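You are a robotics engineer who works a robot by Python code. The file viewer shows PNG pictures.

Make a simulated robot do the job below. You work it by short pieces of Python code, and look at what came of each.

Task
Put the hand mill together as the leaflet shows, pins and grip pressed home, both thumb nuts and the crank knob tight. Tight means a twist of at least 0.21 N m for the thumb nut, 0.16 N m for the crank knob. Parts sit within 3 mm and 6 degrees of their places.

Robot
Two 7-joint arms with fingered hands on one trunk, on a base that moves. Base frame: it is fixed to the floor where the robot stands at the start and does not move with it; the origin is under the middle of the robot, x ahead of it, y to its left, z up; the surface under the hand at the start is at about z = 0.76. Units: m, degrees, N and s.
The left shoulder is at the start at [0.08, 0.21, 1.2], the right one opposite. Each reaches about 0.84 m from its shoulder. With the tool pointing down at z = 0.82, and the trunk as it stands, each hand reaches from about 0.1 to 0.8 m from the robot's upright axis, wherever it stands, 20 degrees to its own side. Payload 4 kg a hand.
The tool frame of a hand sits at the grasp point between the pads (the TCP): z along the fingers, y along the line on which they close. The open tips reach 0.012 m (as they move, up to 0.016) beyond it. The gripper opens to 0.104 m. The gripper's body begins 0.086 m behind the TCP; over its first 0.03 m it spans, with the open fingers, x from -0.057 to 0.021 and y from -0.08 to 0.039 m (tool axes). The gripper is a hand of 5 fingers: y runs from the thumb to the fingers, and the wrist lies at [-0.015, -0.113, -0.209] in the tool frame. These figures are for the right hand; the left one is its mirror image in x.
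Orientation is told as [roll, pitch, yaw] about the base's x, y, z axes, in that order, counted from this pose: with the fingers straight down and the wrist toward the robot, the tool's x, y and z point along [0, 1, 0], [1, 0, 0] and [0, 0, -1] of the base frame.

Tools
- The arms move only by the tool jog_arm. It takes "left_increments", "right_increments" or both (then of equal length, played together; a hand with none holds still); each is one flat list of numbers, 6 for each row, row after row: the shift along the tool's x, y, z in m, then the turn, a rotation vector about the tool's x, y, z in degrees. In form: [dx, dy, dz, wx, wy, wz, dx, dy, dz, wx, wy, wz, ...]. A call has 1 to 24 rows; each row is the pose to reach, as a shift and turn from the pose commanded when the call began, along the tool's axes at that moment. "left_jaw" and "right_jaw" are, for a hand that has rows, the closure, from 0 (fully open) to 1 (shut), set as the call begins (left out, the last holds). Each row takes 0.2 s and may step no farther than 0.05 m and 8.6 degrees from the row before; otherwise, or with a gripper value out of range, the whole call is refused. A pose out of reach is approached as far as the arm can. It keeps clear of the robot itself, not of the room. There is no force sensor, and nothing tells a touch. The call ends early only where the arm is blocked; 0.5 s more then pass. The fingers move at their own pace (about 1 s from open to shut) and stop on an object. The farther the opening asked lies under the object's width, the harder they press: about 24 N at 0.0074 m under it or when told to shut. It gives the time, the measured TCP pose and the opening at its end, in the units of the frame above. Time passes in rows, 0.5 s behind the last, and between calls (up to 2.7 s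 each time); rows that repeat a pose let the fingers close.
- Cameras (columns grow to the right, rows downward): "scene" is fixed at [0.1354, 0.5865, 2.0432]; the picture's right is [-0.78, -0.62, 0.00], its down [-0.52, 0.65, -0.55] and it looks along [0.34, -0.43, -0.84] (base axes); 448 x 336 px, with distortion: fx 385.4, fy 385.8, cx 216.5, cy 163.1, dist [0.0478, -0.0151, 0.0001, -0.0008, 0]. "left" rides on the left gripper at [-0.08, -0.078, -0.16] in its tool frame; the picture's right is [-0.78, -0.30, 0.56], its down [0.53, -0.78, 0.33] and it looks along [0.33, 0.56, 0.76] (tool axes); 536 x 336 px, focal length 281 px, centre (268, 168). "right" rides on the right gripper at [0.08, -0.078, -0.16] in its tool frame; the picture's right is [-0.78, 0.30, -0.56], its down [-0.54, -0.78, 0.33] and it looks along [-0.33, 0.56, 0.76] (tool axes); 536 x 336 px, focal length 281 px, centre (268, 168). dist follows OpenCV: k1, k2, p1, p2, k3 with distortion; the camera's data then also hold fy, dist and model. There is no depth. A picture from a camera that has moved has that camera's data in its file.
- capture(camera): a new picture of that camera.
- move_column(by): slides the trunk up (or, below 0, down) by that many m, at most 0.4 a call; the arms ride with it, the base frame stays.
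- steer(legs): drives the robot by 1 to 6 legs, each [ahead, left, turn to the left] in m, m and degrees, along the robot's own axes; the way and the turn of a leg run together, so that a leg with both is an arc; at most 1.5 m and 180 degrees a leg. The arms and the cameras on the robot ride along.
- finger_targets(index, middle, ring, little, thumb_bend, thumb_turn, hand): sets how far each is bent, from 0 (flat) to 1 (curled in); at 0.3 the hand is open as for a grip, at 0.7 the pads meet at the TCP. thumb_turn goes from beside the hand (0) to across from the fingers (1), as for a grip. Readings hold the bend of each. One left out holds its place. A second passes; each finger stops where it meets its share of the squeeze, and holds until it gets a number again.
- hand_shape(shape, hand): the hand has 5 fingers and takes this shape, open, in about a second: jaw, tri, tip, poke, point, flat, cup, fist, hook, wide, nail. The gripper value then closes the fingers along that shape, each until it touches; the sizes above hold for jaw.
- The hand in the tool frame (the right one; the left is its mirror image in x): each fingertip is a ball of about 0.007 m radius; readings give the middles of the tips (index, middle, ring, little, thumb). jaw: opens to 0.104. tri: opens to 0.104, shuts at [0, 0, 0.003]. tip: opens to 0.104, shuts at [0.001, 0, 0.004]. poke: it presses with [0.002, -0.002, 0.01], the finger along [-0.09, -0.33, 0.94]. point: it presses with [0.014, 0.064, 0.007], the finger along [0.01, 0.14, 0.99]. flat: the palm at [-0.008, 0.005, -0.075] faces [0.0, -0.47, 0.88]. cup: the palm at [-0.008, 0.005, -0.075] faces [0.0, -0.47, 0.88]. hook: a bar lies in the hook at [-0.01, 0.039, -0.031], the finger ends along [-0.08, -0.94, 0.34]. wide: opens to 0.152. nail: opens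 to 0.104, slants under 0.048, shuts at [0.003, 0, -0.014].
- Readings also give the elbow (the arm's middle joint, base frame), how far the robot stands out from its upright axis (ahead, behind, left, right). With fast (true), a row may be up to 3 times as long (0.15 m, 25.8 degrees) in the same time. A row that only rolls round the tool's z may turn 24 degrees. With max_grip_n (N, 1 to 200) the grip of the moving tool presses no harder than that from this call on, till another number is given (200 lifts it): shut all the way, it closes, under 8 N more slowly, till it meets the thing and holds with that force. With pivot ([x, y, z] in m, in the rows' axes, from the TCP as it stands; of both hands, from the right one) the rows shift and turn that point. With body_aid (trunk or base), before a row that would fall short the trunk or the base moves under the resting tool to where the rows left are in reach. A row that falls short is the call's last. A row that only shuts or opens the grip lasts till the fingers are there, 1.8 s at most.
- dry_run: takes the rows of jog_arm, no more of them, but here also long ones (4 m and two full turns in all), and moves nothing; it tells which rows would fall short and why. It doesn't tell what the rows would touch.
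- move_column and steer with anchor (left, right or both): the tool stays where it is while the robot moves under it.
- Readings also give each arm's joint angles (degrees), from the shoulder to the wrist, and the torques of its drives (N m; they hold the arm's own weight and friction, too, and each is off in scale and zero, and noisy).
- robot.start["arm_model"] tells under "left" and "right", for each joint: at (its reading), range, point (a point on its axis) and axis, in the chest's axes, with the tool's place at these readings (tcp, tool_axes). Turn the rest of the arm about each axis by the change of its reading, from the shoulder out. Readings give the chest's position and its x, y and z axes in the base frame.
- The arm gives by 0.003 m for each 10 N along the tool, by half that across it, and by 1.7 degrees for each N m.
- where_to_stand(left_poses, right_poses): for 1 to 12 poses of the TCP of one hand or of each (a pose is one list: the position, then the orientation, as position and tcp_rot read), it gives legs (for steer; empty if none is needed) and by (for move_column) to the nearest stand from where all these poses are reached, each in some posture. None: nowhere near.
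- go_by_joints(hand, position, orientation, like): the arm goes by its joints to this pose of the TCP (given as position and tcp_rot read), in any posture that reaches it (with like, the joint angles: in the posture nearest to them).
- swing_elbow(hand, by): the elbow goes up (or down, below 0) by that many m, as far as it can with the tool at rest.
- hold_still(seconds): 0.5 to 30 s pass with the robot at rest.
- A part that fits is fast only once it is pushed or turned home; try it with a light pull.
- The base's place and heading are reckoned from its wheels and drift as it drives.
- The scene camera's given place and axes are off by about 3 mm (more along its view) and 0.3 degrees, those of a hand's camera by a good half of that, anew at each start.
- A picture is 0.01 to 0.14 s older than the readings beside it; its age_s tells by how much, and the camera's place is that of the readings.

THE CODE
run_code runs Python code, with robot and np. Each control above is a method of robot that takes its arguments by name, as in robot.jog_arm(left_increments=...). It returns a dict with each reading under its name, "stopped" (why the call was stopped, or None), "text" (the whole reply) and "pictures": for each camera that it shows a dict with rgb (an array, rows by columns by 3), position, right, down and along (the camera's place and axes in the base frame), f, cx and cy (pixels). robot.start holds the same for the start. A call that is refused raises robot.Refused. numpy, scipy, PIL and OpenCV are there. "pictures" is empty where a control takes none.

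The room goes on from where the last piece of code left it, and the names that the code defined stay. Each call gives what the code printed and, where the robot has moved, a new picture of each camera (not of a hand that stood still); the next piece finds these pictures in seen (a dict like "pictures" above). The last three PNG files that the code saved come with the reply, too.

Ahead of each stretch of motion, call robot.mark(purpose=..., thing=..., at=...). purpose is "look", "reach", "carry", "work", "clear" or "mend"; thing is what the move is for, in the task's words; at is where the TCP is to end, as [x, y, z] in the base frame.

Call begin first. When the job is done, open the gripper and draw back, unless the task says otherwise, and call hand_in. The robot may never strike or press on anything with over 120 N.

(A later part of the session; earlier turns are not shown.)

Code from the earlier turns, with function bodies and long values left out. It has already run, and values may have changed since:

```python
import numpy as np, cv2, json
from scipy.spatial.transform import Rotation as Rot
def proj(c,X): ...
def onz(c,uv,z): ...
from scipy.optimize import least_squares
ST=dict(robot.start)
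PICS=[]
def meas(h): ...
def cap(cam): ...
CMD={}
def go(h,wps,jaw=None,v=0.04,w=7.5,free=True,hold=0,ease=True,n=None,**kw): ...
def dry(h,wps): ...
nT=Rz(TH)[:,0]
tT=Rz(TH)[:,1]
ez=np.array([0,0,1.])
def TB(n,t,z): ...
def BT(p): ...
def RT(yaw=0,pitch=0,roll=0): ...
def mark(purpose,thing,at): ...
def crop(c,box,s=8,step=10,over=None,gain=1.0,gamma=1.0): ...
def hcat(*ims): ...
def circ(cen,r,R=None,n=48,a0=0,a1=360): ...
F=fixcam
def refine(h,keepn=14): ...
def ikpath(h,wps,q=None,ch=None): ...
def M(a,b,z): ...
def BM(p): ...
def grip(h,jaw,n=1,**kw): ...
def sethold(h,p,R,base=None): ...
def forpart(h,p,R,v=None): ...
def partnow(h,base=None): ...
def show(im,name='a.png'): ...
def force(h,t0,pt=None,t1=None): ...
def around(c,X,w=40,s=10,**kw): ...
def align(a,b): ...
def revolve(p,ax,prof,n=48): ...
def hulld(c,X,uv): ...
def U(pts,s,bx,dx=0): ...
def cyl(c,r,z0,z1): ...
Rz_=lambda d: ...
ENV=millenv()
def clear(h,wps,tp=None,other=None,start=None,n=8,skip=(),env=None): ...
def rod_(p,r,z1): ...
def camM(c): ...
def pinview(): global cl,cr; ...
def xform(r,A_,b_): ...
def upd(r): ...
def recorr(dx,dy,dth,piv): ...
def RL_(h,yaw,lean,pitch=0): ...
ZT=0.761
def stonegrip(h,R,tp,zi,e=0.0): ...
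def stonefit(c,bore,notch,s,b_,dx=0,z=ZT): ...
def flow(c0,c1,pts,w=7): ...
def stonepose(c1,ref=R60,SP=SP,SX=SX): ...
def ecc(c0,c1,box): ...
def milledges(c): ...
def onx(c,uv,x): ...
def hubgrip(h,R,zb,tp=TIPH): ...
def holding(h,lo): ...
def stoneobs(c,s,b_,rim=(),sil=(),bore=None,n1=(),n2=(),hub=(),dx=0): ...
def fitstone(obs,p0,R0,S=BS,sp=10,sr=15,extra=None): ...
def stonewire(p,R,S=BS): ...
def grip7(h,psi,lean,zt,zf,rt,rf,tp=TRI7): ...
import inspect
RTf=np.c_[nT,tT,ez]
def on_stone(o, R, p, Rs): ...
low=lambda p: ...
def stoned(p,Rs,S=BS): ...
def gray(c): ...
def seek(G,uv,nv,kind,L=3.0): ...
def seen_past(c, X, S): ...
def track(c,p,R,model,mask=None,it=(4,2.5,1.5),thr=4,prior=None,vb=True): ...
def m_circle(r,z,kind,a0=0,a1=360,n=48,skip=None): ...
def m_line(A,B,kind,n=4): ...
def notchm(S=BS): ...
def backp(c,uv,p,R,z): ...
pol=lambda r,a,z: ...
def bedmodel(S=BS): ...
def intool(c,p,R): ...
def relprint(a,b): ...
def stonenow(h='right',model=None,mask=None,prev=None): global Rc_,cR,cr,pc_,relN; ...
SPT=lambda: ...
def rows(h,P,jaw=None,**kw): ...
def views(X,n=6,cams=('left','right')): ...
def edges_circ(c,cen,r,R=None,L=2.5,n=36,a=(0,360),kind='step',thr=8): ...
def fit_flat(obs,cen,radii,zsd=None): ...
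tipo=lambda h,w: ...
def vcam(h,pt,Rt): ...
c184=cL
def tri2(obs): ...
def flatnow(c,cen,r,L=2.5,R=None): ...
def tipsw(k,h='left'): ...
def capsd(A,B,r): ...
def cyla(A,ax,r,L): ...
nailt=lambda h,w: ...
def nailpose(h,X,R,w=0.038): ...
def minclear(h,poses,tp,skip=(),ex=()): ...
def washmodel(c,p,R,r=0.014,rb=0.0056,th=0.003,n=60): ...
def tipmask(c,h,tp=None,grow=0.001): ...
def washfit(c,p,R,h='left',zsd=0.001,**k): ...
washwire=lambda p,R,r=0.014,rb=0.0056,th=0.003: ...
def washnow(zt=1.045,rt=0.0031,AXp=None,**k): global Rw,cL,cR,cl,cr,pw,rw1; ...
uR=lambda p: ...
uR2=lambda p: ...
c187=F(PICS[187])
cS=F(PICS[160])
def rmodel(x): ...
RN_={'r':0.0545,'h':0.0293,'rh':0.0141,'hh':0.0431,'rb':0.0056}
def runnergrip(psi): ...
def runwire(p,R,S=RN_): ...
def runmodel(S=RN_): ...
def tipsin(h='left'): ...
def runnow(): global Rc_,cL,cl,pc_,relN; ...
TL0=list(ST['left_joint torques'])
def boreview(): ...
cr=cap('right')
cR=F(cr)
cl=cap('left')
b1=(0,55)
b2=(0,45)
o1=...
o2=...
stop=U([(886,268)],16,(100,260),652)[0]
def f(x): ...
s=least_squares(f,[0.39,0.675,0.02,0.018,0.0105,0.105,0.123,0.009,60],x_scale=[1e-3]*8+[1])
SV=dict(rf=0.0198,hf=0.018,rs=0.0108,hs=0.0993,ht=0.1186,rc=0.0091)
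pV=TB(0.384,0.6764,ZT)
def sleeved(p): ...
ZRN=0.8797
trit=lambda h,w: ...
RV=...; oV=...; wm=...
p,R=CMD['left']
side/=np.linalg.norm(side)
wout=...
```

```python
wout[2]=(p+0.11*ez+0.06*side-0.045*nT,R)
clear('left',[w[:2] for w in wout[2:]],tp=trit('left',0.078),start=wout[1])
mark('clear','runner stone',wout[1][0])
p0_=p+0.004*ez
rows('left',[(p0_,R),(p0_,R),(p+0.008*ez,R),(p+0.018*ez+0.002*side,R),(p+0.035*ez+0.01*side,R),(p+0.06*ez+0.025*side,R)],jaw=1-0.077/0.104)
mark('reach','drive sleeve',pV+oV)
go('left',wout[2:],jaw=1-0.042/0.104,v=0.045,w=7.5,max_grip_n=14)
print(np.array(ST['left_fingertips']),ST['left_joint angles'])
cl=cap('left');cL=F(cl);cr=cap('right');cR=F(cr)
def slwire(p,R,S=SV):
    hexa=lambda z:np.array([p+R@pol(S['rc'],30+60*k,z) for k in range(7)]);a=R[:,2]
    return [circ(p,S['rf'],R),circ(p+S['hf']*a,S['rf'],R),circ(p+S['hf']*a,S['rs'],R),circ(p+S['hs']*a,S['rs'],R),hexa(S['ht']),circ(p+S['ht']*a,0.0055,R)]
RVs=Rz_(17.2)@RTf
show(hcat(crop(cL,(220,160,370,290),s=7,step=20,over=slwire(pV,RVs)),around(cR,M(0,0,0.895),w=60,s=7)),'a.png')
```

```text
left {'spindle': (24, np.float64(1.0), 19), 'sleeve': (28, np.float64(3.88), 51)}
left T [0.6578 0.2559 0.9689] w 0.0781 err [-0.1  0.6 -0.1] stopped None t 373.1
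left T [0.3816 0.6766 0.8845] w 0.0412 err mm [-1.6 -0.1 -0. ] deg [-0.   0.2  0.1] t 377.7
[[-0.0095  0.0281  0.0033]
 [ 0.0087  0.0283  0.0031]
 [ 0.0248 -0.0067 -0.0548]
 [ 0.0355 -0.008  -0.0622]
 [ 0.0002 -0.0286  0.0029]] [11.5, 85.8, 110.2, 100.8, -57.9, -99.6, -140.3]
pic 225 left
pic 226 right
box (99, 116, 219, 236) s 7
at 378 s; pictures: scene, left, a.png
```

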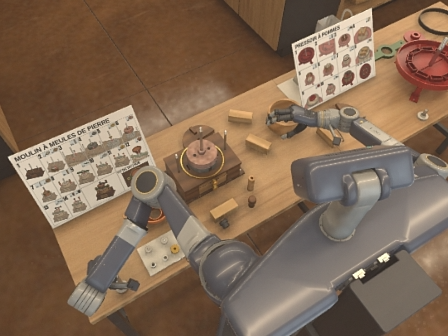

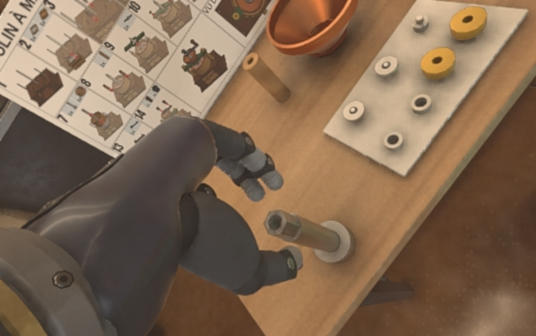

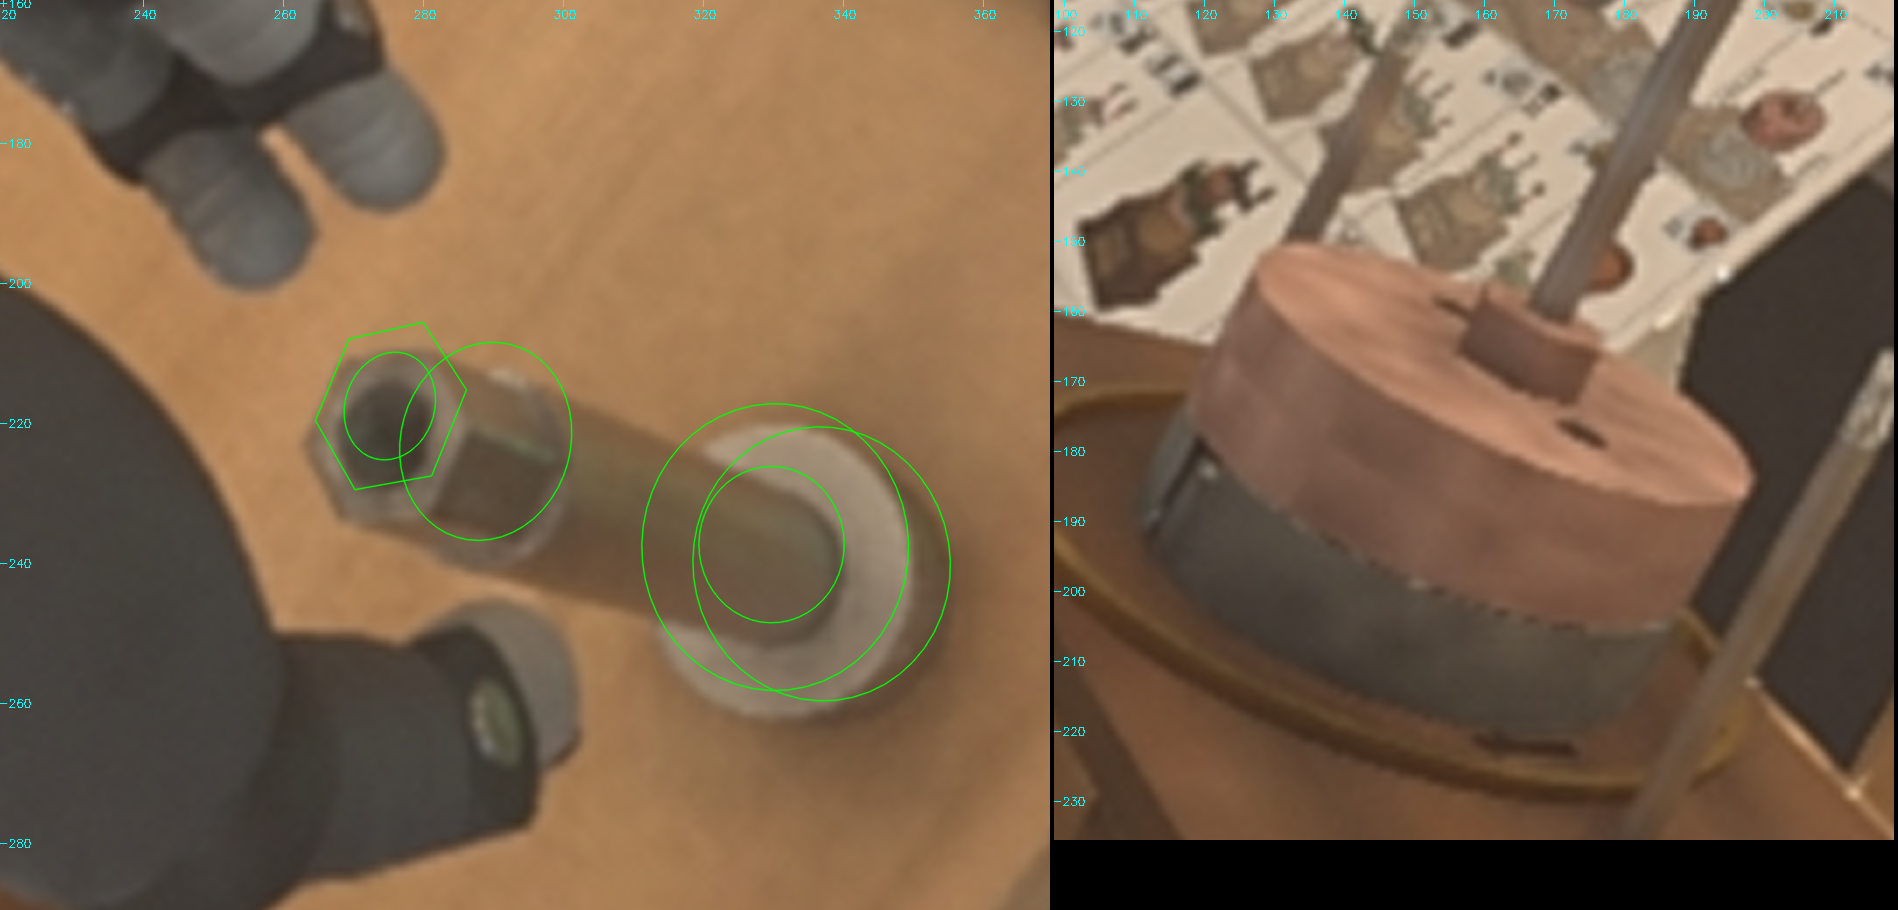

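```python
b_=(220,160)
hv=U([(306,438),(425,347),(463,422),(432,516),(343,522)],7,b_);hk=[0,2,3,4,5]
ftp=U([(710,450),(780,423),(850,450),(905,530),(908,610),(870,685),(790,718),(710,700),(660,632)],7,b_)
shp=U([(600,407),(700,452),(780,490),(540,590),(650,620)],7,b_)
best=None
for sg in (1,-1):
  for a0 in range(0,360,60):
    def f(x):
        p=TB(x[0],x[1],ZT+x[4]);V=np.array([p+RTf@pol(x[5],x[2]+sg*60*k,x[3]) for k in hk])
        return np.r_[(proj(cL,V)-hv).ravel(),hulld(cL,circ(p+SV['hf']*ez,SV['rf']),ftp),hulld(cL,revolve(p,ez,[(SV['rs'],SV['hf']),(SV['rs'],SV['hs'])]),shp),x[4]/0.002]
    s=least_squares(f,[0.381,0.677,47+a0,0.1186,0,0.0091],x_scale=[1e-3,1e-3,1,1e-3,1e-3,1e-3])
    if best is None or s.cost<best.cost: best=s
print(best.x.round(4),best.fun.round(1));x=best.x
pV=TB(x[0],x[1],ZT+x[4]);SV.update(ht=x[3],rc=x[5]);hxV=(x[2]-30)%60;print('flat normal',hxV);RVs=Rz_(hxV)@RTf
TL0=list(ST['left_joint torques']);pm,_=meas('left');off=0.5*(pm-CMD['left'][0])*[1,1,0]
go('left',[(pV+oV+0.02*ez-off,RV),(pV+oV-off,RV)],v=0.015)
grip('left',1.0,n=3,max_grip_n=14)
cl=cap('left');cL0=F(cl)
mark('carry','drive sleeve',M(0,0,0.909+0.088))
p,R=CMD['left'];go('left',[(p+0.03*ez,R)],v=0.012);print(force('left',TL0),np.array(ST['left_fingertips'])[[0,1,4]])
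cl=cap('left');cL=F(cl)
show(hcat(crop(cL0,(200,160,350,280),s=6,step=20,over=slwire(pV,RVs)),crop(cL,(200,160,350,280),s=6,step=20,over=slwire(pV+0.03*ez,RVs))),'a.png')
```

```text
[  0.3812   0.6785 403.8658   0.1202   0.0002   0.0096] [-0.1  1.  -0.   0.1  0.6  0.4 -1.  -0.2  0.   0.1 -0.3  0.5 -0.2 -0.5
 -0.2  0.5  0.3  0.7 -0.2  0.3 -0.  -0.6  0.1  0.4  0.1]
flat normal 13.86579916891668
left T [0.3812 0.6799 0.849 ] w 0.0412 err mm [ 0.1  1.  -0.7] deg [-0.2  0.3  0.1] t 378.8
left grip w 0.0125 bend [0.65, 0.65, 0.99, 1.0, 0.65, 1.0] err [ 0.2  1.1 -0.6] t 380.7
[[-0.0088  0.0143  0.0039]
 [ 0.0089  0.0144  0.0043]
 [ 0.0251 -0.0066 -0.0608]
 [ 0.0364 -0.0079 -0.0665]
 [-0.0012 -0.0152  0.0034]]
pic 227 left
left T [0.3813 0.6787 0.8795] w 0.0128 err mm [ 0.1 -0.2 -0.1] deg [0.  0.2 0. ] t 381.9
(array([-0.5, -0.2,  4.1]), array([-0.2, -0.6, -0.2, -0. ,  0. , -0. ,  0. ])) [[-0.0088  0.0143  0.0039]
 [ 0.0089  0.0144  0.0043]
 [-0.0014 -0.0152  0.0031]]
pic 228 left
at 382 s; pictures: scene, left, a.png
```

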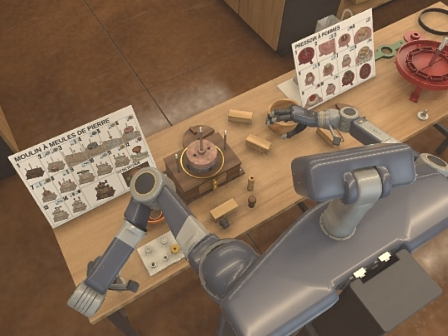

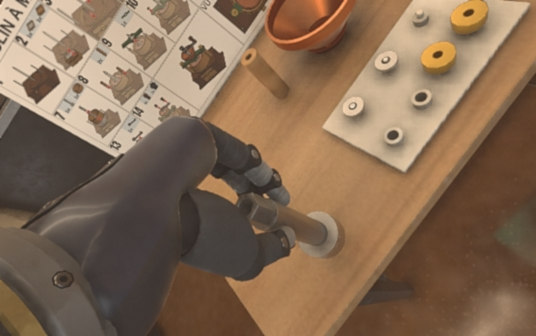

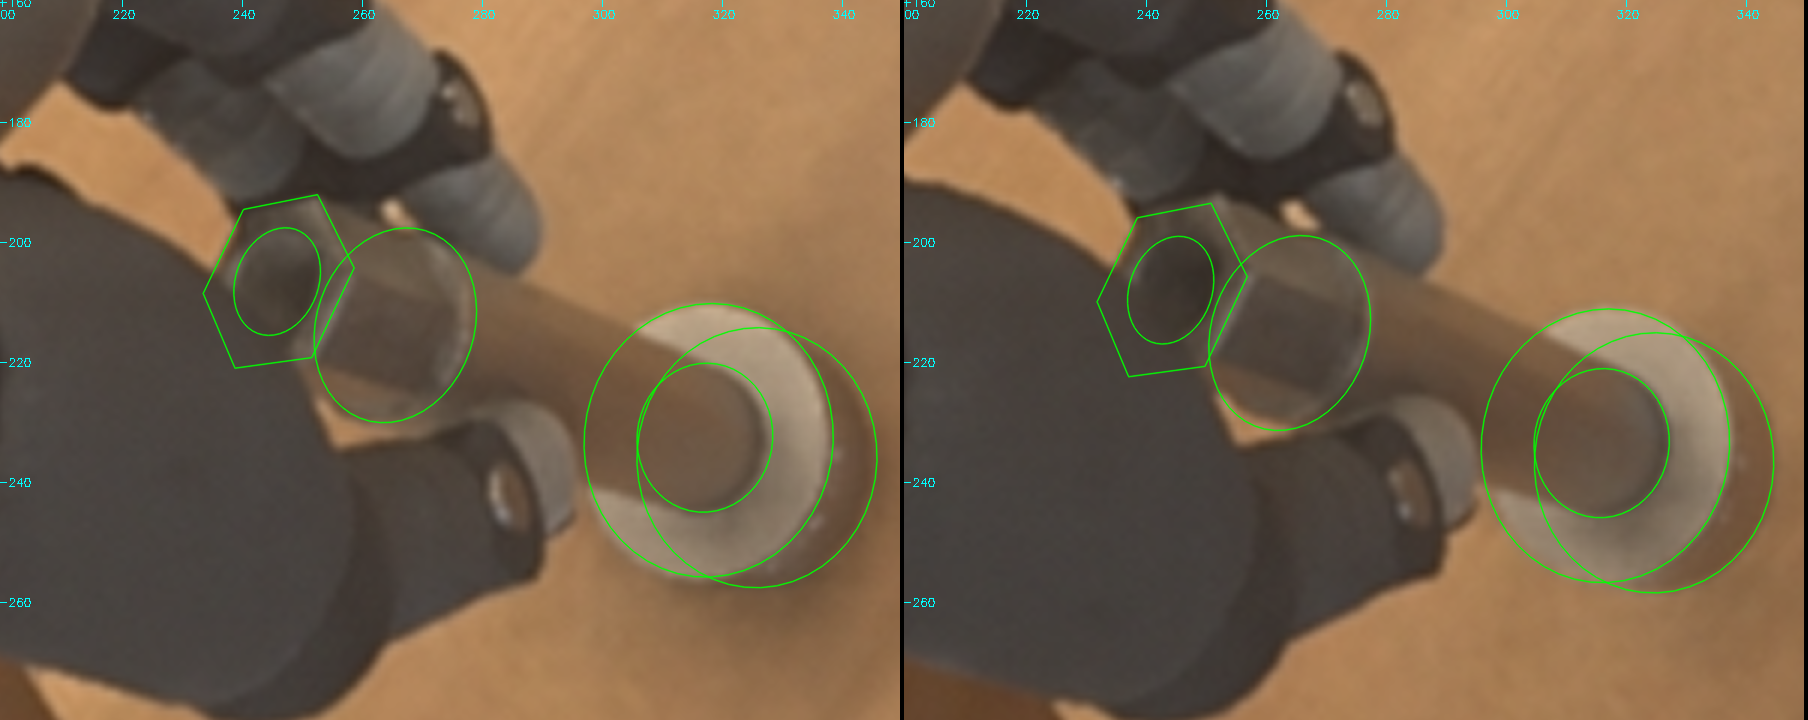

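```python
c224=F(PICS[224]);uvh=np.array([313.2,213.4])
e_=edges_circ(c224,np.ravel(onz(c224,uvh,ZRN+RN_['h'])),0.0056,L=2.5,n=24);hX=np.ravel(onz(c224,e_.mean(0),ZRN+RN_['h']))
eR_=edges_circ(c224,M(0,0,ZRN+RN_['h']),RN_['r'],L=3,n=72,thr=5);P=np.array([np.ravel(onz(c224,u,ZRN+RN_['h'])) for u in eR_])-M(0,0,0)
s=least_squares(lambda x:np.linalg.norm(P[:,:2]*1000-x[:2],axis=1)-x[2],[0,0,54.5],loss='cauchy',f_scale=0.3);d_=BT(hX-M(0,0,0)-np.r_[s.x[:2]*1e-3,0]);hdR=np.degrees(np.arctan2(d_[1],d_[0]));print(s.x,hdR,np.hypot(*d_[:2]))
del ENV['sleeve'];sethold('left',pV+0.0295*ez,RVs)
rotV=((hdR-hxV)%60)-60;print(rotV);Rf=Rz_(rotV)@RVs
wps=[forpart('left',TB(0.41,0.63,0.87),Rz_(-8)@RVs),forpart('left',TB(0.52,0.45,1.01),Rz_(rotV*0.6)@RVs),forpart('left',M(-0.02,0.04,1.057),Rf),forpart('left',M(0,0,1.053),Rf,0.012)]
clear('left',wps)
go('left',wps,v=0.04,w=6,hold=1);holding('left',0.008);print(ST['left_joint angles'])
cl=cap('left');cL=F(cl);cr=cap('right');cR=F(cr);pv,Rv=partnow('left',meas('left'));print(BM(pv))
show(hcat(crop(cL,(220,170,390,300),s=6,step=20,over=slwire(pv,Rv)[:2]+[(milledges(cL)[0],(255,0,0))]),crop(cR,(170,0,270,125),s=7,step=20,over=slwire(pv,Rv)[:4]+[(milledges(cR)[0],(255,0,0))])),'a.png')
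```

```text
[ 1.2821 -0.8138 54.9455] -89.54832813878107 0.029052272235337132
-43.414127307697754
left {}
left T [0.63   0.2413 1.143 ] w 0.0118 err mm [1.  0.4 1.1] deg [ 0. -0.  0.] t 386.8
width 0.0118
[-40.9, 102.2, 77.8, 58.8, -56.4, -101.4, -77.6]
pic 229 left
pic 230 right
[0.0011 0.0004 1.0541]
at 387 s; pictures: scene, left, a.png
```

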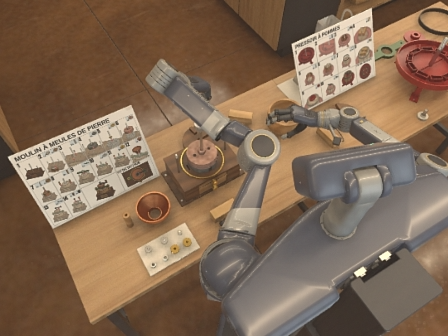

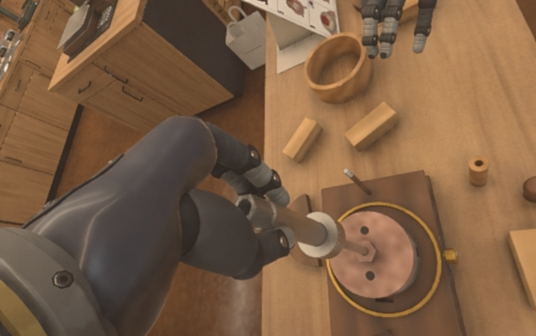

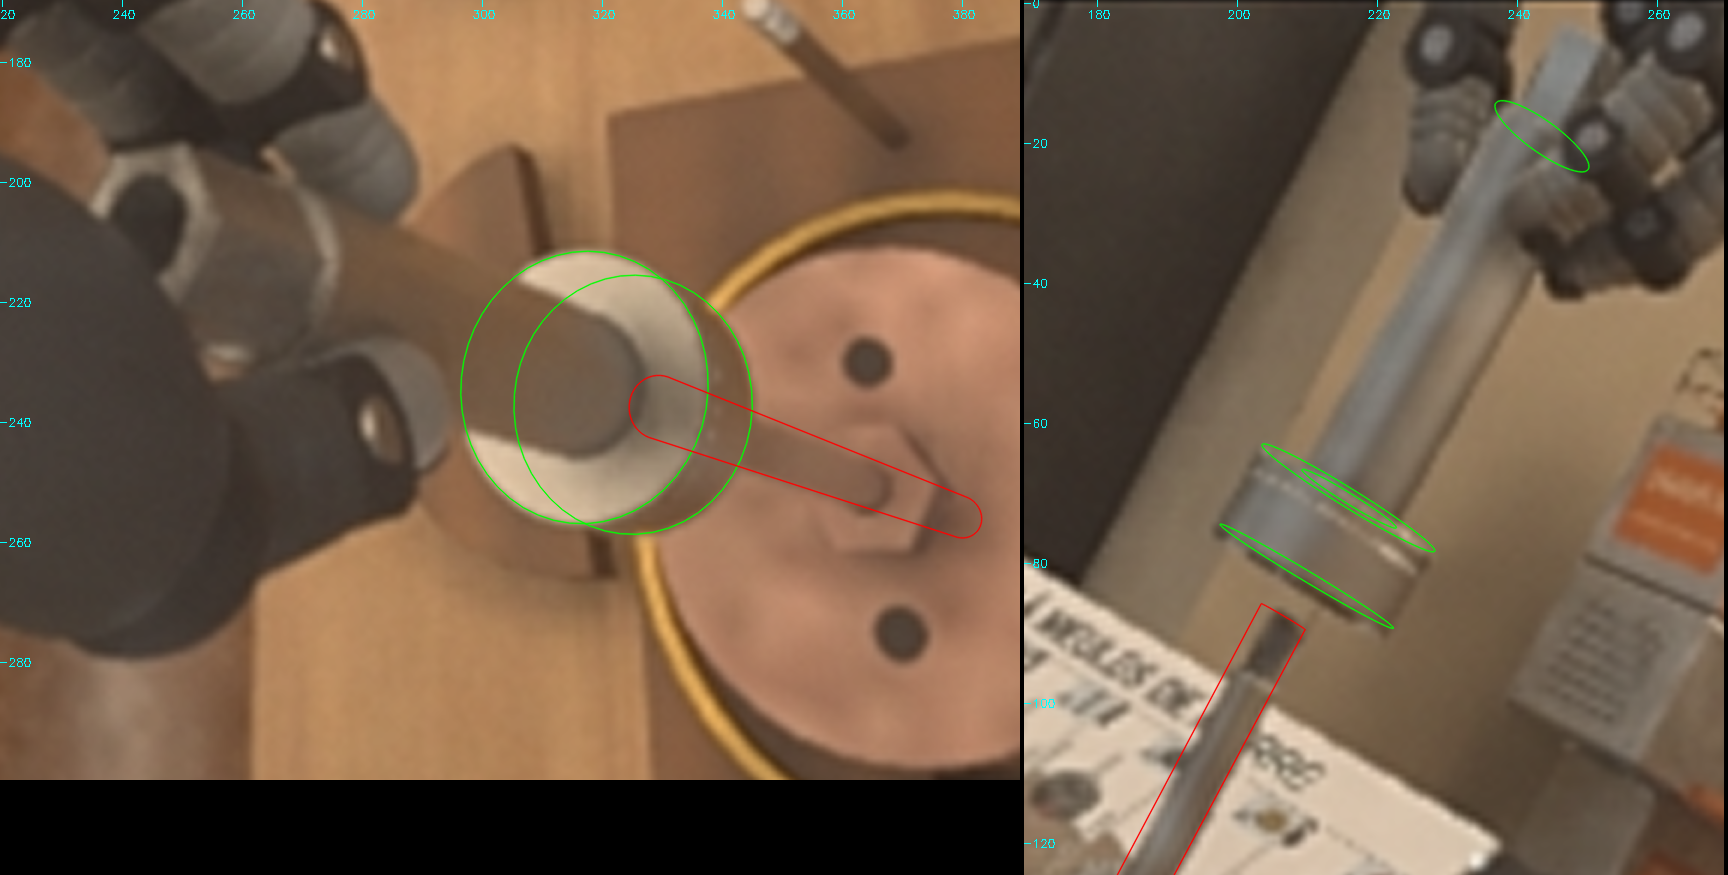

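```python
def lateral(c,p,a,r,zs,L=2.5,thr=3):
    """shift (m) of a cylinder's outline across the view, and the direction of that shift"""
    G=c['rgb'].astype(float);out=[];mid=p+np.mean(zs)*a;w=np.cross(a,mid-c['position']);w/=np.linalg.norm(w)
    for z in zs:
        o=[]
        for sg in (1,-1):
            X=p+z*a+sg*r*w;u0,u1,u2=proj(c,np.array([X,X+1e-3*a,X+1e-3*w]));t=(u1-u0)/np.linalg.norm(u1-u0);n=np.array([t[1],-t[0]]);k=(u2-u0)@n
            d,s=seek(G,u0,n,'step',L);o.append(d/k*1e-3 if s>thr and abs(d)<L-0.05 else np.nan)
        out.append(o)
    out=np.array(out);m=np.nanmedian(out,0);return m.mean(),w,(m[0]-m[1])/2,np.nanstd(out,0).mean()
def reloff(obs):
    """obs: (camera, part cylinder, fixed cylinder); the part's level offset from the fixed axis"""
    A=[];b=[]
    for c,P,Q in obs:
        d1,w,e1,s1=lateral(c,*P);d2,w2,e2,s2=lateral(c,*Q);X=P[0]+np.mean(P[3])*P[1]-Q[0]
        print(c['cam'],'part',np.round(np.array([d1,e1,s1])*1000,2),'fixed',np.round(np.array([d2,e2,s2])*1000,2),'dir',np.round(BT(w),2));A.append(w[:2]);b.append(X@w+d1-d2)
    e=np.r_[np.linalg.lstsq(np.array(A),np.array(b),rcond=None)[0],0];print('offset T',(BT(e)*1000).round(2));return e
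def sleeveoff():
    pv,Rv=partnow('left',meas('left'));a=Rv[:,2];zt=min(pv[2],1.032)
    return reloff([(cR,(pv,a,SV['rf'],np.linspace(0.003,0.015,7)),(M(0,0,0),ez,0.005,np.linspace(zt-0.04,zt-0.004,16))),
                   (cL,(pv,a,SV['rf'],np.linspace(0.012,0.019,5)),(M(0,0,0),ez,0.005,np.linspace(0.93,min(1.0,pv[2]-0.052),16)))])
e=sleeveoff()
print(lateral(cR,pv,Rv[:,2],SV['rs'],np.linspace(0.025,0.045,8)),lateral(cR,pv,Rv[:,2],SV['rs'],np.linspace(0.05,0.07,8)))
```

```text
right part [0.25 0.25 1.22] fixed [-0.95 -0.08  0.73] dir [-0.81  0.58 -0.  ]
left part [0.11 0.11 0.12] fixed [ 0.69 -0.12  0.41] dir [0.38 0.93 0.  ]
offset T [0.13 0.71 0.  ]
(np.float64(-0.0003019048990827244), array([-0.5596,  0.8288, -0.0002]), np.float64(0.00021817493922775597), np.float64(0.00020433059271387659)) (np.float64(-0.0013094908859001535), array([-0.5596,  0.8288, -0.0002]), np.float64(-0.00010628450699654707), np.float64(0.0002832508320871657))
at 387 s; pictures: none, as the robot has not moved
```

```python
p,R=CMD['left'];TL0=list(ST['left_joint torques'])
go('left',[(p-0.8*e-0.008*ez,R),(p-0.8*e-0.0305*ez,R)],v=0.007);print(force('left',TL0),np.array(ST['left_fingertips'])[[0,1,4]])
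cl=cap('left');cL=F(cl);cr=cap('right');cR=F(cr);pv,Rv=partnow('left',meas('left'));print(BM(pv))
e=sleeveoff()
for z0 in (0.024,0.04,0.056): print(lateral(cR,pv,Rv[:,2],SV['rs'],np.linspace(z0,z0+0.014,8))[::3])
def slview(): show(hcat(crop(cL,(220,170,390,300),s=6,step=20,over=slwire(pv,Rv)[:2]+[(milledges(cL)[0],(255,0,0))]),around(cR,pv+0.03*ez,w=55,s=8,step=20)),'a.png')
slview()
```

```text
left T [0.6276 0.2399 1.1104] w 0.0117 err mm [-1.3 -0.5 -1.2] deg [0.1 0.  0. ] t 388.4
Traceback (most recent call last):
  File "code231", line 2, in <module>
    go('left',[(p-0.8*e-0.008*ez,R),(p-0.8*e-0.0305*ez,R)],v=0.007);print(force('left',TL0),np.array(ST['left_fingertips'])[[0,1,4]])
    ~~^^^^^^^^^^^^^^^^^^^^^^^^^^^^^^^^^^^^^^^^^^^^^^^^^^^^^^^^^^^^^
TypeError: 'numpy.ndarray' object is not callable
at 388 s; pictures: scene, left
```

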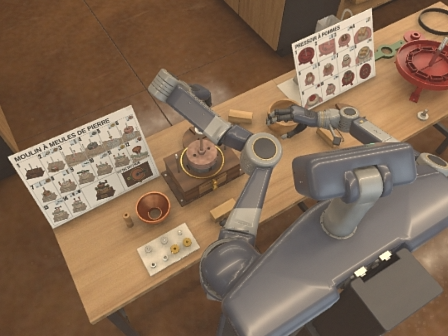

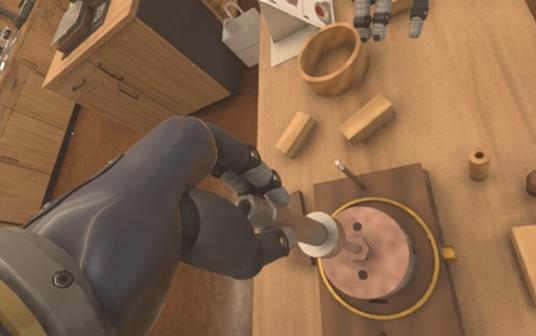

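```python
def names(f,seen=None):
    seen=seen if seen is not None else set();st=[f.__code__]
    while st:
        c=st.pop();st+=[k for k in c.co_consts if hasattr(k,'co_names')]
        for n in c.co_names:
            if n in globals() and n not in seen:
                seen.add(n)
                if inspect.isfunction(globals()[n]) and globals()[n].__globals__ is globals(): names(globals()[n],seen)
    return seen
print({n:type(globals()[n]).__name__ for n in names(go)})
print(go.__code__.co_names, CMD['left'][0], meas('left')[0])
```

```text
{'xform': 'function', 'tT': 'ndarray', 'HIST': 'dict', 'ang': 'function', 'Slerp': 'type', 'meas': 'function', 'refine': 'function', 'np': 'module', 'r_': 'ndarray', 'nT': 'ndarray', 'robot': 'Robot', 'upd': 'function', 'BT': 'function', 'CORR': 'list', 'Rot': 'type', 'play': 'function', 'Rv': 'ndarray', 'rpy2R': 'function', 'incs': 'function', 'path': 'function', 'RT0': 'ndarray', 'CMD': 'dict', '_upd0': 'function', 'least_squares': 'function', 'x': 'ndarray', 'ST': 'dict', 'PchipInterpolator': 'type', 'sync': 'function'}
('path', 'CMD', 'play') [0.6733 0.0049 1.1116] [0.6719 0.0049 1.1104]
at 388 s; pictures: none, as the robot has not moved
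```

```python
import dis,io
for nm in names(go):
    f=globals()[nm]
    if inspect.isfunction(f):
        st=[f.__code__]
        while st:
            c=st.pop();st+=[k for k in c.co_consts if hasattr(k,'co_names')]
            if 'Rv' in c.co_names:
                ins=list(dis.get_instructions(c));print(nm,c.co_name)
                for i,x_ in enumerate(ins):
                    if x_.argval=='Rv': print('   ',' | '.join(f'{y.opname[:10]} {y.argrepr}' for y in ins[max(0,i-6):i+22]))
```

```text
refine T
    COPY_FREE_  | RESUME  | LOAD_GLOBA Rv + NULL | LOAD_FAST x | LOAD_CONST 3 | LOAD_CONST None | BINARY_SLI  | CALL  | STORE_FAST Q, Q | LOAD_FAST p | LOAD_DEREF c0 | BINARY_OP - | BINARY_OP @ | LOAD_DEREF c0 | BINARY_OP + | LOAD_FAST x | LOAD_CONST None | LOAD_CONST 3 | BINARY_SLI  | BINARY_OP + | LOAD_FAST_ Q, R | BINARY_OP @ | BUILD_TUPL  | RETURN_VAL
at 388 s; pictures: none, as the robot has not moved
```

```python
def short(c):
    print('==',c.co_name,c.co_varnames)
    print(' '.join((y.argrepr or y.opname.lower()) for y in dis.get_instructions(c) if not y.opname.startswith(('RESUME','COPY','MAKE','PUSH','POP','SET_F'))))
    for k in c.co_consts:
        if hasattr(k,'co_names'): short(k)
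short(refine.__code__)
uses=[n for n,f in list(globals().items()) if inspect.isfunction(f) and f.__globals__ is globals() and 'Rv' in names(f)];print(uses)
```

```text
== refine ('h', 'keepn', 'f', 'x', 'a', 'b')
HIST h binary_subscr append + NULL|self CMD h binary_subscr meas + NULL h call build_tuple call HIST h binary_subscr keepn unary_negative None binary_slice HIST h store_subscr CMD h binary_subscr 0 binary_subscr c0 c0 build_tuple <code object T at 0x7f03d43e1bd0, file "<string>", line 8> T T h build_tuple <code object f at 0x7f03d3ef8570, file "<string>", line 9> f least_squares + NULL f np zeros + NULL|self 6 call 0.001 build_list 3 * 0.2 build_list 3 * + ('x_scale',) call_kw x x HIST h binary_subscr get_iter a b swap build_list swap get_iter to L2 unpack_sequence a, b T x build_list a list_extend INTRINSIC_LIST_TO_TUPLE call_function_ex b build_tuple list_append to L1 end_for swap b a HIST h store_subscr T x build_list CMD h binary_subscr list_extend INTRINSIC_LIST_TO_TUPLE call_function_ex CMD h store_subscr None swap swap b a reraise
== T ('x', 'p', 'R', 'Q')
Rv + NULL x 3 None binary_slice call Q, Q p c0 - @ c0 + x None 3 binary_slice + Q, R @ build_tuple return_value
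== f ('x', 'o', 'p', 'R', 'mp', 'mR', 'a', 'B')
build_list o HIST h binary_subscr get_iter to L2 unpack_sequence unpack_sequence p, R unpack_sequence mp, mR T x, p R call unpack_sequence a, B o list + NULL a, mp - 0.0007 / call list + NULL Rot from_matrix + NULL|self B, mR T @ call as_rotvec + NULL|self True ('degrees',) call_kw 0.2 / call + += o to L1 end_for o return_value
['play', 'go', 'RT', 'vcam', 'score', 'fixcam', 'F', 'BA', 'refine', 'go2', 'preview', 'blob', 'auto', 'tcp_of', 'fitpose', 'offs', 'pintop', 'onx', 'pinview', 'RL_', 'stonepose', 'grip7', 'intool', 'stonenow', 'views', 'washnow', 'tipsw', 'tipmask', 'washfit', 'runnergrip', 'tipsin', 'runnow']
at 388 s; pictures: none, as the robot has not moved
```

```python
def Rv(v): return Rot.from_rotvec(np.asarray(v,float),degrees=True).as_matrix()
assert np.allclose(RT(-24),RV)
RESERVED={n for n,f in globals().items() if inspect.isfunction(f)};_FN={n:globals()[n] for n in RESERVED}
def checkfn():
    bad=[n for n in _FN if not inspect.isfunction(globals().get(n))]
    for n in bad:
        if n!='f': globals()[n]=_FN[n];print('restored',n)
print(sorted(n for n in RESERVED if len(n)<=4))
print(force('left',TL0),np.array(ST['left_fingertips'])[[0,1,4]])
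cl=cap('left');cL=F(cl);cr=cap('right');cR=F(cr);pv,Qv=partnow('left',meas('left'));print(BM(pv))
e=sleeveoff()
for z0 in (0.024,0.04,0.056): print(lateral(cR,pv,Qv[:,2],SV['rs'],np.linspace(z0,z0+0.014,8))[::3])
def slview(): show(hcat(crop(cL,(220,170,390,300),s=6,step=20,over=slwire(pv,Qv)[:2]+[(milledges(cL)[0],(255,0,0))]),around(cR,pv+0.03*ez,w=55,s=8,step=20)),'a.png')
slview()
```

```text
['BA', 'BM', 'BT', 'F', 'LPt', 'M', 'PB', 'PK', 'RH', 'RL_', 'RM', 'RT', 'Rv', 'Rz', 'Rz_', 'SPT', 'TB', 'U', 'add', 'ang', 'auto', 'b', 'blob', 'box', 'boxd', 'camD', 'camK', 'camM', 'camR', 'cap', 'circ', 'crop', 'cyl', 'cyla', 'dry', 'ecc', 'enh', 'f', 'fkw', 'flow', 'fn', 'fuse', 'go', 'go2', 'gray', 'grip', 'hcat', 'held', 'ik', 'incs', 'jac', 'k1', 'k2', 'keep', 'la', 'lb', 'leg', 'lm', 'low', 'mark', 'meas', 'offs', 'onx', 'onz', 'pair', 'path', 'play', 'pol', 'proj', 'ra', 'ray', 'rb', 'rod', 'rod_', 'rows', 'save', 'seek', 'show', 'sync', 'tdT', 'tipo', 'tips', 'tri', 'tri2', 'trit', 'u3', 'uR', 'uR2', 'upd', 'vcam', 'vcat']
(array([-0.1, -0.5, -0.5]), array([-0.7,  0.5,  0.1,  0. , -0.1,  0.1,  0. ])) [[-0.0076  0.0124  0.0037]
 [ 0.0089  0.0144  0.0043]
 [-0.0003 -0.0148  0.003 ]]
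pic 231 left
pic 232 right
[-0.0014 -0.0009  1.0215]
right part [ 0.17 -1.25  0.8 ] fixed [-0.91 -0.21  0.55] dir [-0.82  0.58  0.  ]
left part [0.66 0.09 0.16] fixed [-0.2  -0.07  0.42] dir [0.38 0.92 0.  ]
offset T [-1.99  2.25  0.  ]
(np.float64(-0.00162467078001971), np.float64(0.0001293560704995592))
(np.float64(-0.00195675638087643), np.float64(0.00010099371977138224))
(np.float64(-0.002367775331618434), np.float64(0.00016437771480511923))
box (153, 27, 263, 137) s 8
at 388 s; pictures: a.png
```

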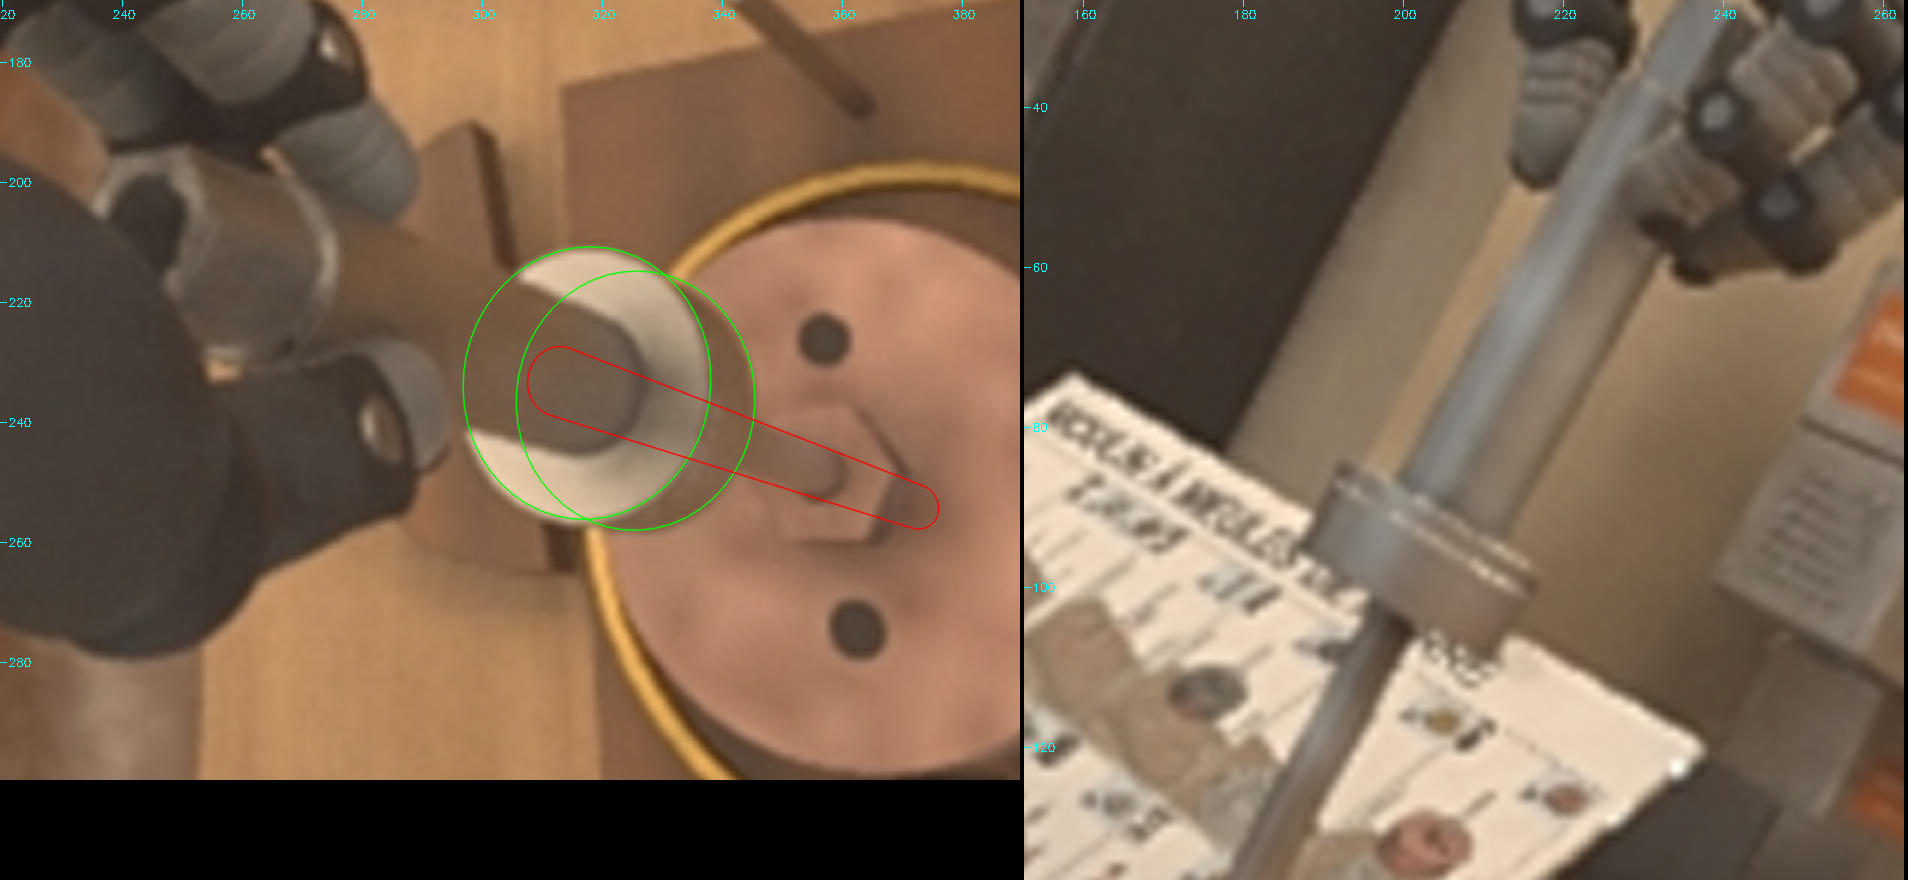

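```python
def axisline(c,p,a,r,z0,z1,n=4,**k):
    zs=np.linspace(z0,z1,n+1);o=[]
    for i in range(n):
        d,w,e_,sd=lateral(c,p,a,r,np.linspace(zs[i],zs[i+1],8),**k);X=p+(zs[i]+zs[i+1])/2*a-M(0,0,0);o.append((X[2],(X[:2]@w[:2]+d)*1000,e_*1000,sd*1000))
    return np.array(o),w
o,w=axisline(cR,M(0,0,0),ez,0.005,0.93,1.017,5);print(o.round(3));o,w=axisline(cR,pv,Qv[:,2],SV['rs'],0.022,0.07);print(o.round(3),BT(w))
o,w=axisline(cL,M(0,0,0),ez,0.005,0.925,0.972,3);print(o.round(3));o,w=axisline(cL,pv,Qv[:,2],SV['rs'],0.02,0.07);print(o.round(3),BT(w))
o,w=axisline(F(PICS[226]),M(0,0,0),ez,0.005,0.93,1.03,5);print(o.round(3))
```

```text
[[ 0.939 -1.056 -0.169  0.139]
 [ 0.956 -0.878  0.008  0.659]
 [ 0.974 -0.96  -0.08   0.119]
 [ 0.991 -1.043 -0.167  0.128]
 [ 1.008 -0.865 -0.167  0.912]]
[[ 1.049 -1.019  0.324  0.099]
 [ 1.061 -1.242  0.287  0.137]
 [ 1.073 -1.464  0.33   0.34 ]
 [ 1.085 -1.847  0.041  0.039]] [-0.8161  0.5779  0.0012]
[[ 0.933  0.137  0.799  0.318]
 [ 0.948 -0.273 -0.273  0.149]
 [ 0.964 -0.134 -0.134  0.164]]
[[ 1.048 -0.684 -0.066  0.065]
 [ 1.06  -0.635 -0.172  0.064]
 [ 1.073 -1.138 -0.004  0.515]
 [ 1.085 -0.737 -0.627  0.638]] [0.3848 0.923  0.0017]
[[ 0.94  -0.838 -0.039  0.663]
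 [ 0.96  -0.613  0.005  0.666]
 [ 0.98  -0.611 -0.083  0.18 ]
 [ 1.    -0.78  -0.255  0.978]
 [ 1.02  -0.733 -0.21   1.195]]
at 388 s; pictures: none, as the robot has not moved
```

```python
p,R=CMD['left'];A=align(ez,(ez+np.radians(-1.15)*nT+np.radians(0.47)*tT)/np.linalg.norm(ez+np.radians(-1.15)*nT+np.radians(0.47)*tT))
piv=M(0,0,1.036);p1=piv+A@(p-piv)+0.0005*nT+0.0003*tT;R1=A@R;print(BT(p1-p)*1000)
go('left',[(p1,R1),(p1-0.003*ez,R1),(p1-0.011*ez,R1)],v=0.002);print(force('left',TL0),np.array(ST['left_fingertips'])[[0,1,4]])
def slnow():
    global cl,cL,cr,cR,pv,Qv
    cl=cap('left');cL=F(cl);cr=cap('right');cR=F(cr);pv,Qv=partnow('left',meas('left'));print(BM(pv).round(4))
    o,w=axisline(cR,pv,Qv[:,2],SV['rs'],0.022,0.07);print((o-[0,-0.9,0,0]).round(3).tolist())
    print(axisline(cL,pv,Qv[:,2],SV['rs'],0.02,0.045,2)[0].round(3).tolist(),axisline(cL,M(0,0,0),ez,0.005,0.925,max(0.93,pv[2]-0.05),2)[0].round(3).tolist())
    show(hcat(crop(cL,(220,170,390,300),s=6,step=20,over=slwire(pv,Qv)[:2]),around(cR,pv+0.03*ez,w=55,s=8,step=20,over=slwire(pv-0.0022*ez,Qv)[:2])),'a.png')
slnow()
```

```text
[-1.0176  0.9202 -0.0105]
left T [0.6287 0.2409 1.0999] w 0.0119 err mm [ 0.8 -0.3 -0.7] deg [-0.  -0.2  0. ] t 390.3
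(array([ 0.3, -0.8, -0.5]), array([-0.4,  0.8,  0.4, -0.2, -0.1,  0.1,  0. ])) [[-0.0075  0.0124  0.003 ]
 [ 0.0077  0.0142  0.004 ]
 [-0.0003 -0.0148  0.003 ]]
pic 233 left
pic 234 right
[ 0.0018 -0.0008  1.011 ]
[[1.039, 0.087, 0.381, 0.523], [1.051, 1.518, -1.015, 0.096], [1.063, 0.109, 0.43, 0.563], [1.075, -0.022, 0.179, 0.139]]
[[1.037, 0.087, 0.05, 0.05], [1.05, 0.154, -0.03, 0.278]] [[0.934, 0.627, 0.557, 0.334], [0.952, 0.469, -0.199, 0.097]]
box (151, 35, 261, 145) s 8
at 390 s; pictures: scene, left, a.png
```

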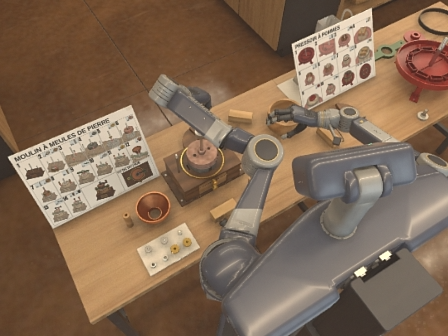

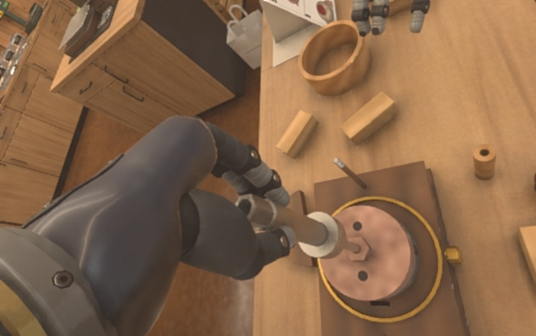

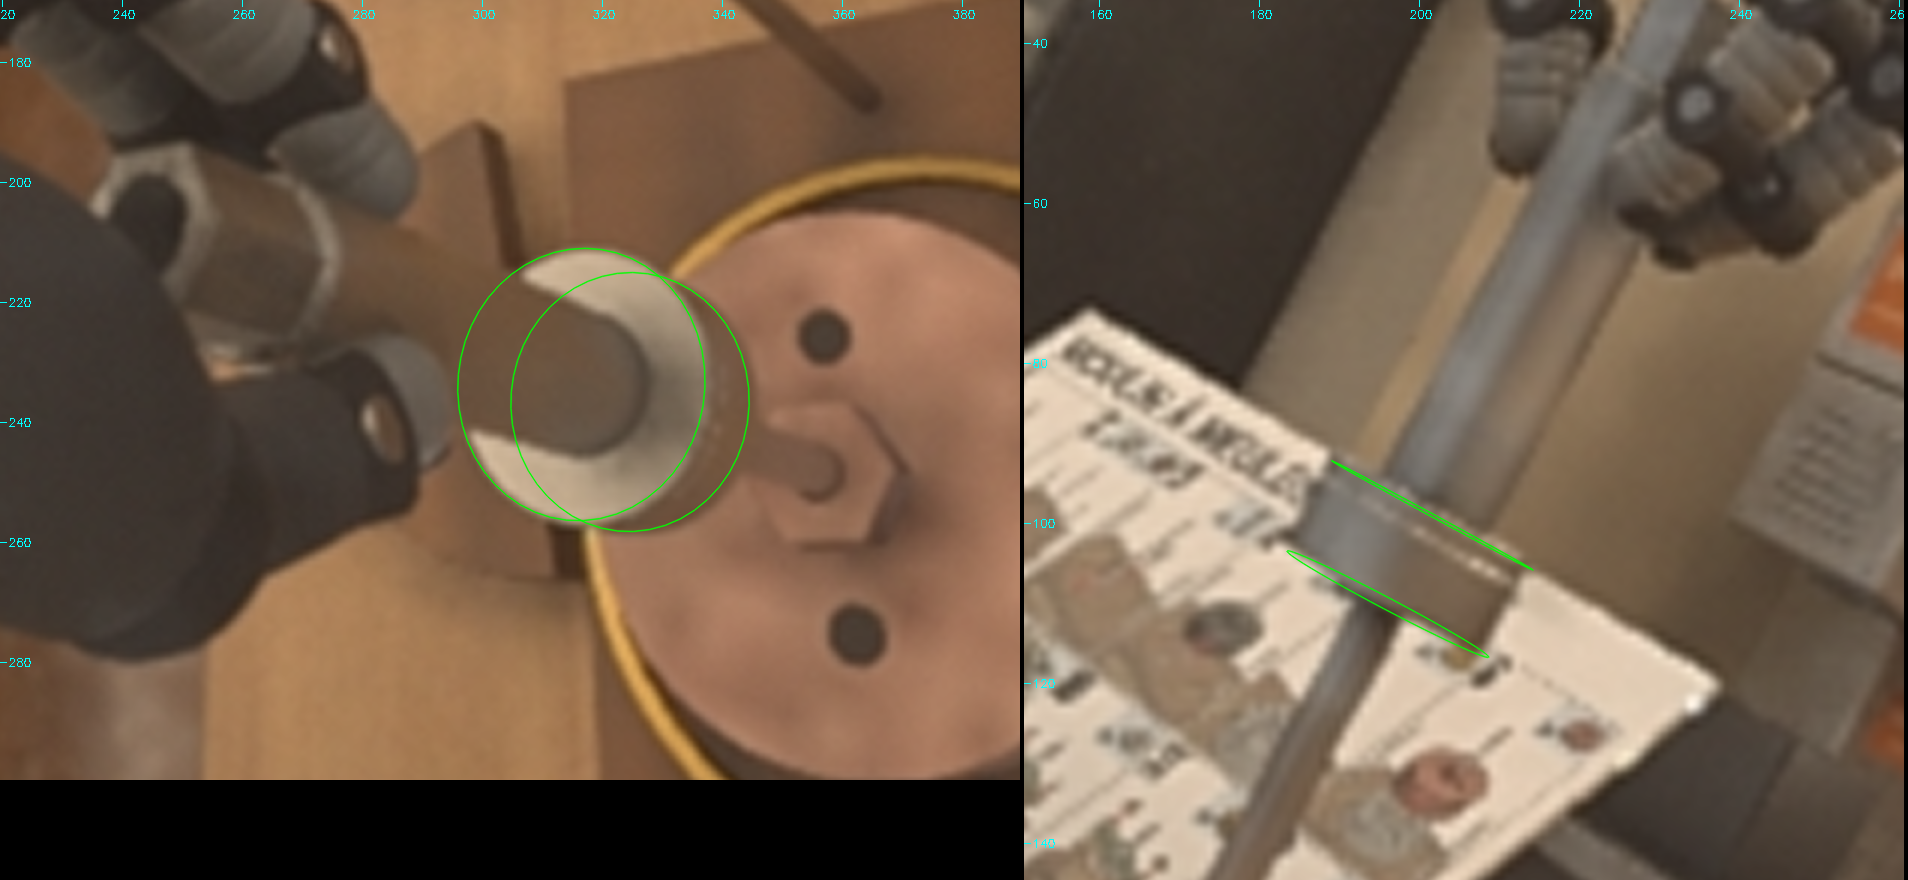

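```python
p,R=CMD['left'];zb=pv[2]+0.0005
go('left',[(p-0.012*ez,R,0.006),(p-(zb-0.928)*ez,R,0.018),(p-(zb-0.9165)*ez,R,0.004)]);f_=force('left',TL0);print(f_,np.array(ST['left_fingertips'])[[0,1,4]])
cl=cap('left');cL=F(cl);cr=cap('right');cR=F(cr);pv,Qv=partnow('left',meas('left'));print(BM(pv).round(4))
show(hcat(crop(cL,(220,170,390,300),s=6,step=20,over=slwire(pv,Qv)[:2]),around(cR,pv+0.01*ez,w=40,s=11,step=20,over=slwire(pv-0.0022*ez,Qv)[:1])),'a.png')
```

```text
left T [0.6279 0.2388 1.0117] w 0.0131 err mm [ 0.2 -2.3  6. ] deg [-0.3 -0.4 -0.1] t 392.3
(array([  0.5,  -0.6, -12.8]), array([-0.7,  0.8,  0.2, -0.1, -0.1,  0. , -0. ])) [[-0.0078  0.0129  0.0044]
 [ 0.0077  0.0142  0.004 ]
 [-0.0001 -0.0143  0.0029]]
pic 235 left
pic 236 right
[ 0.0013 -0.0033  0.9228]
box (133, 115, 213, 195) s 11
at 392 s; pictures: scene, left, a.png
```

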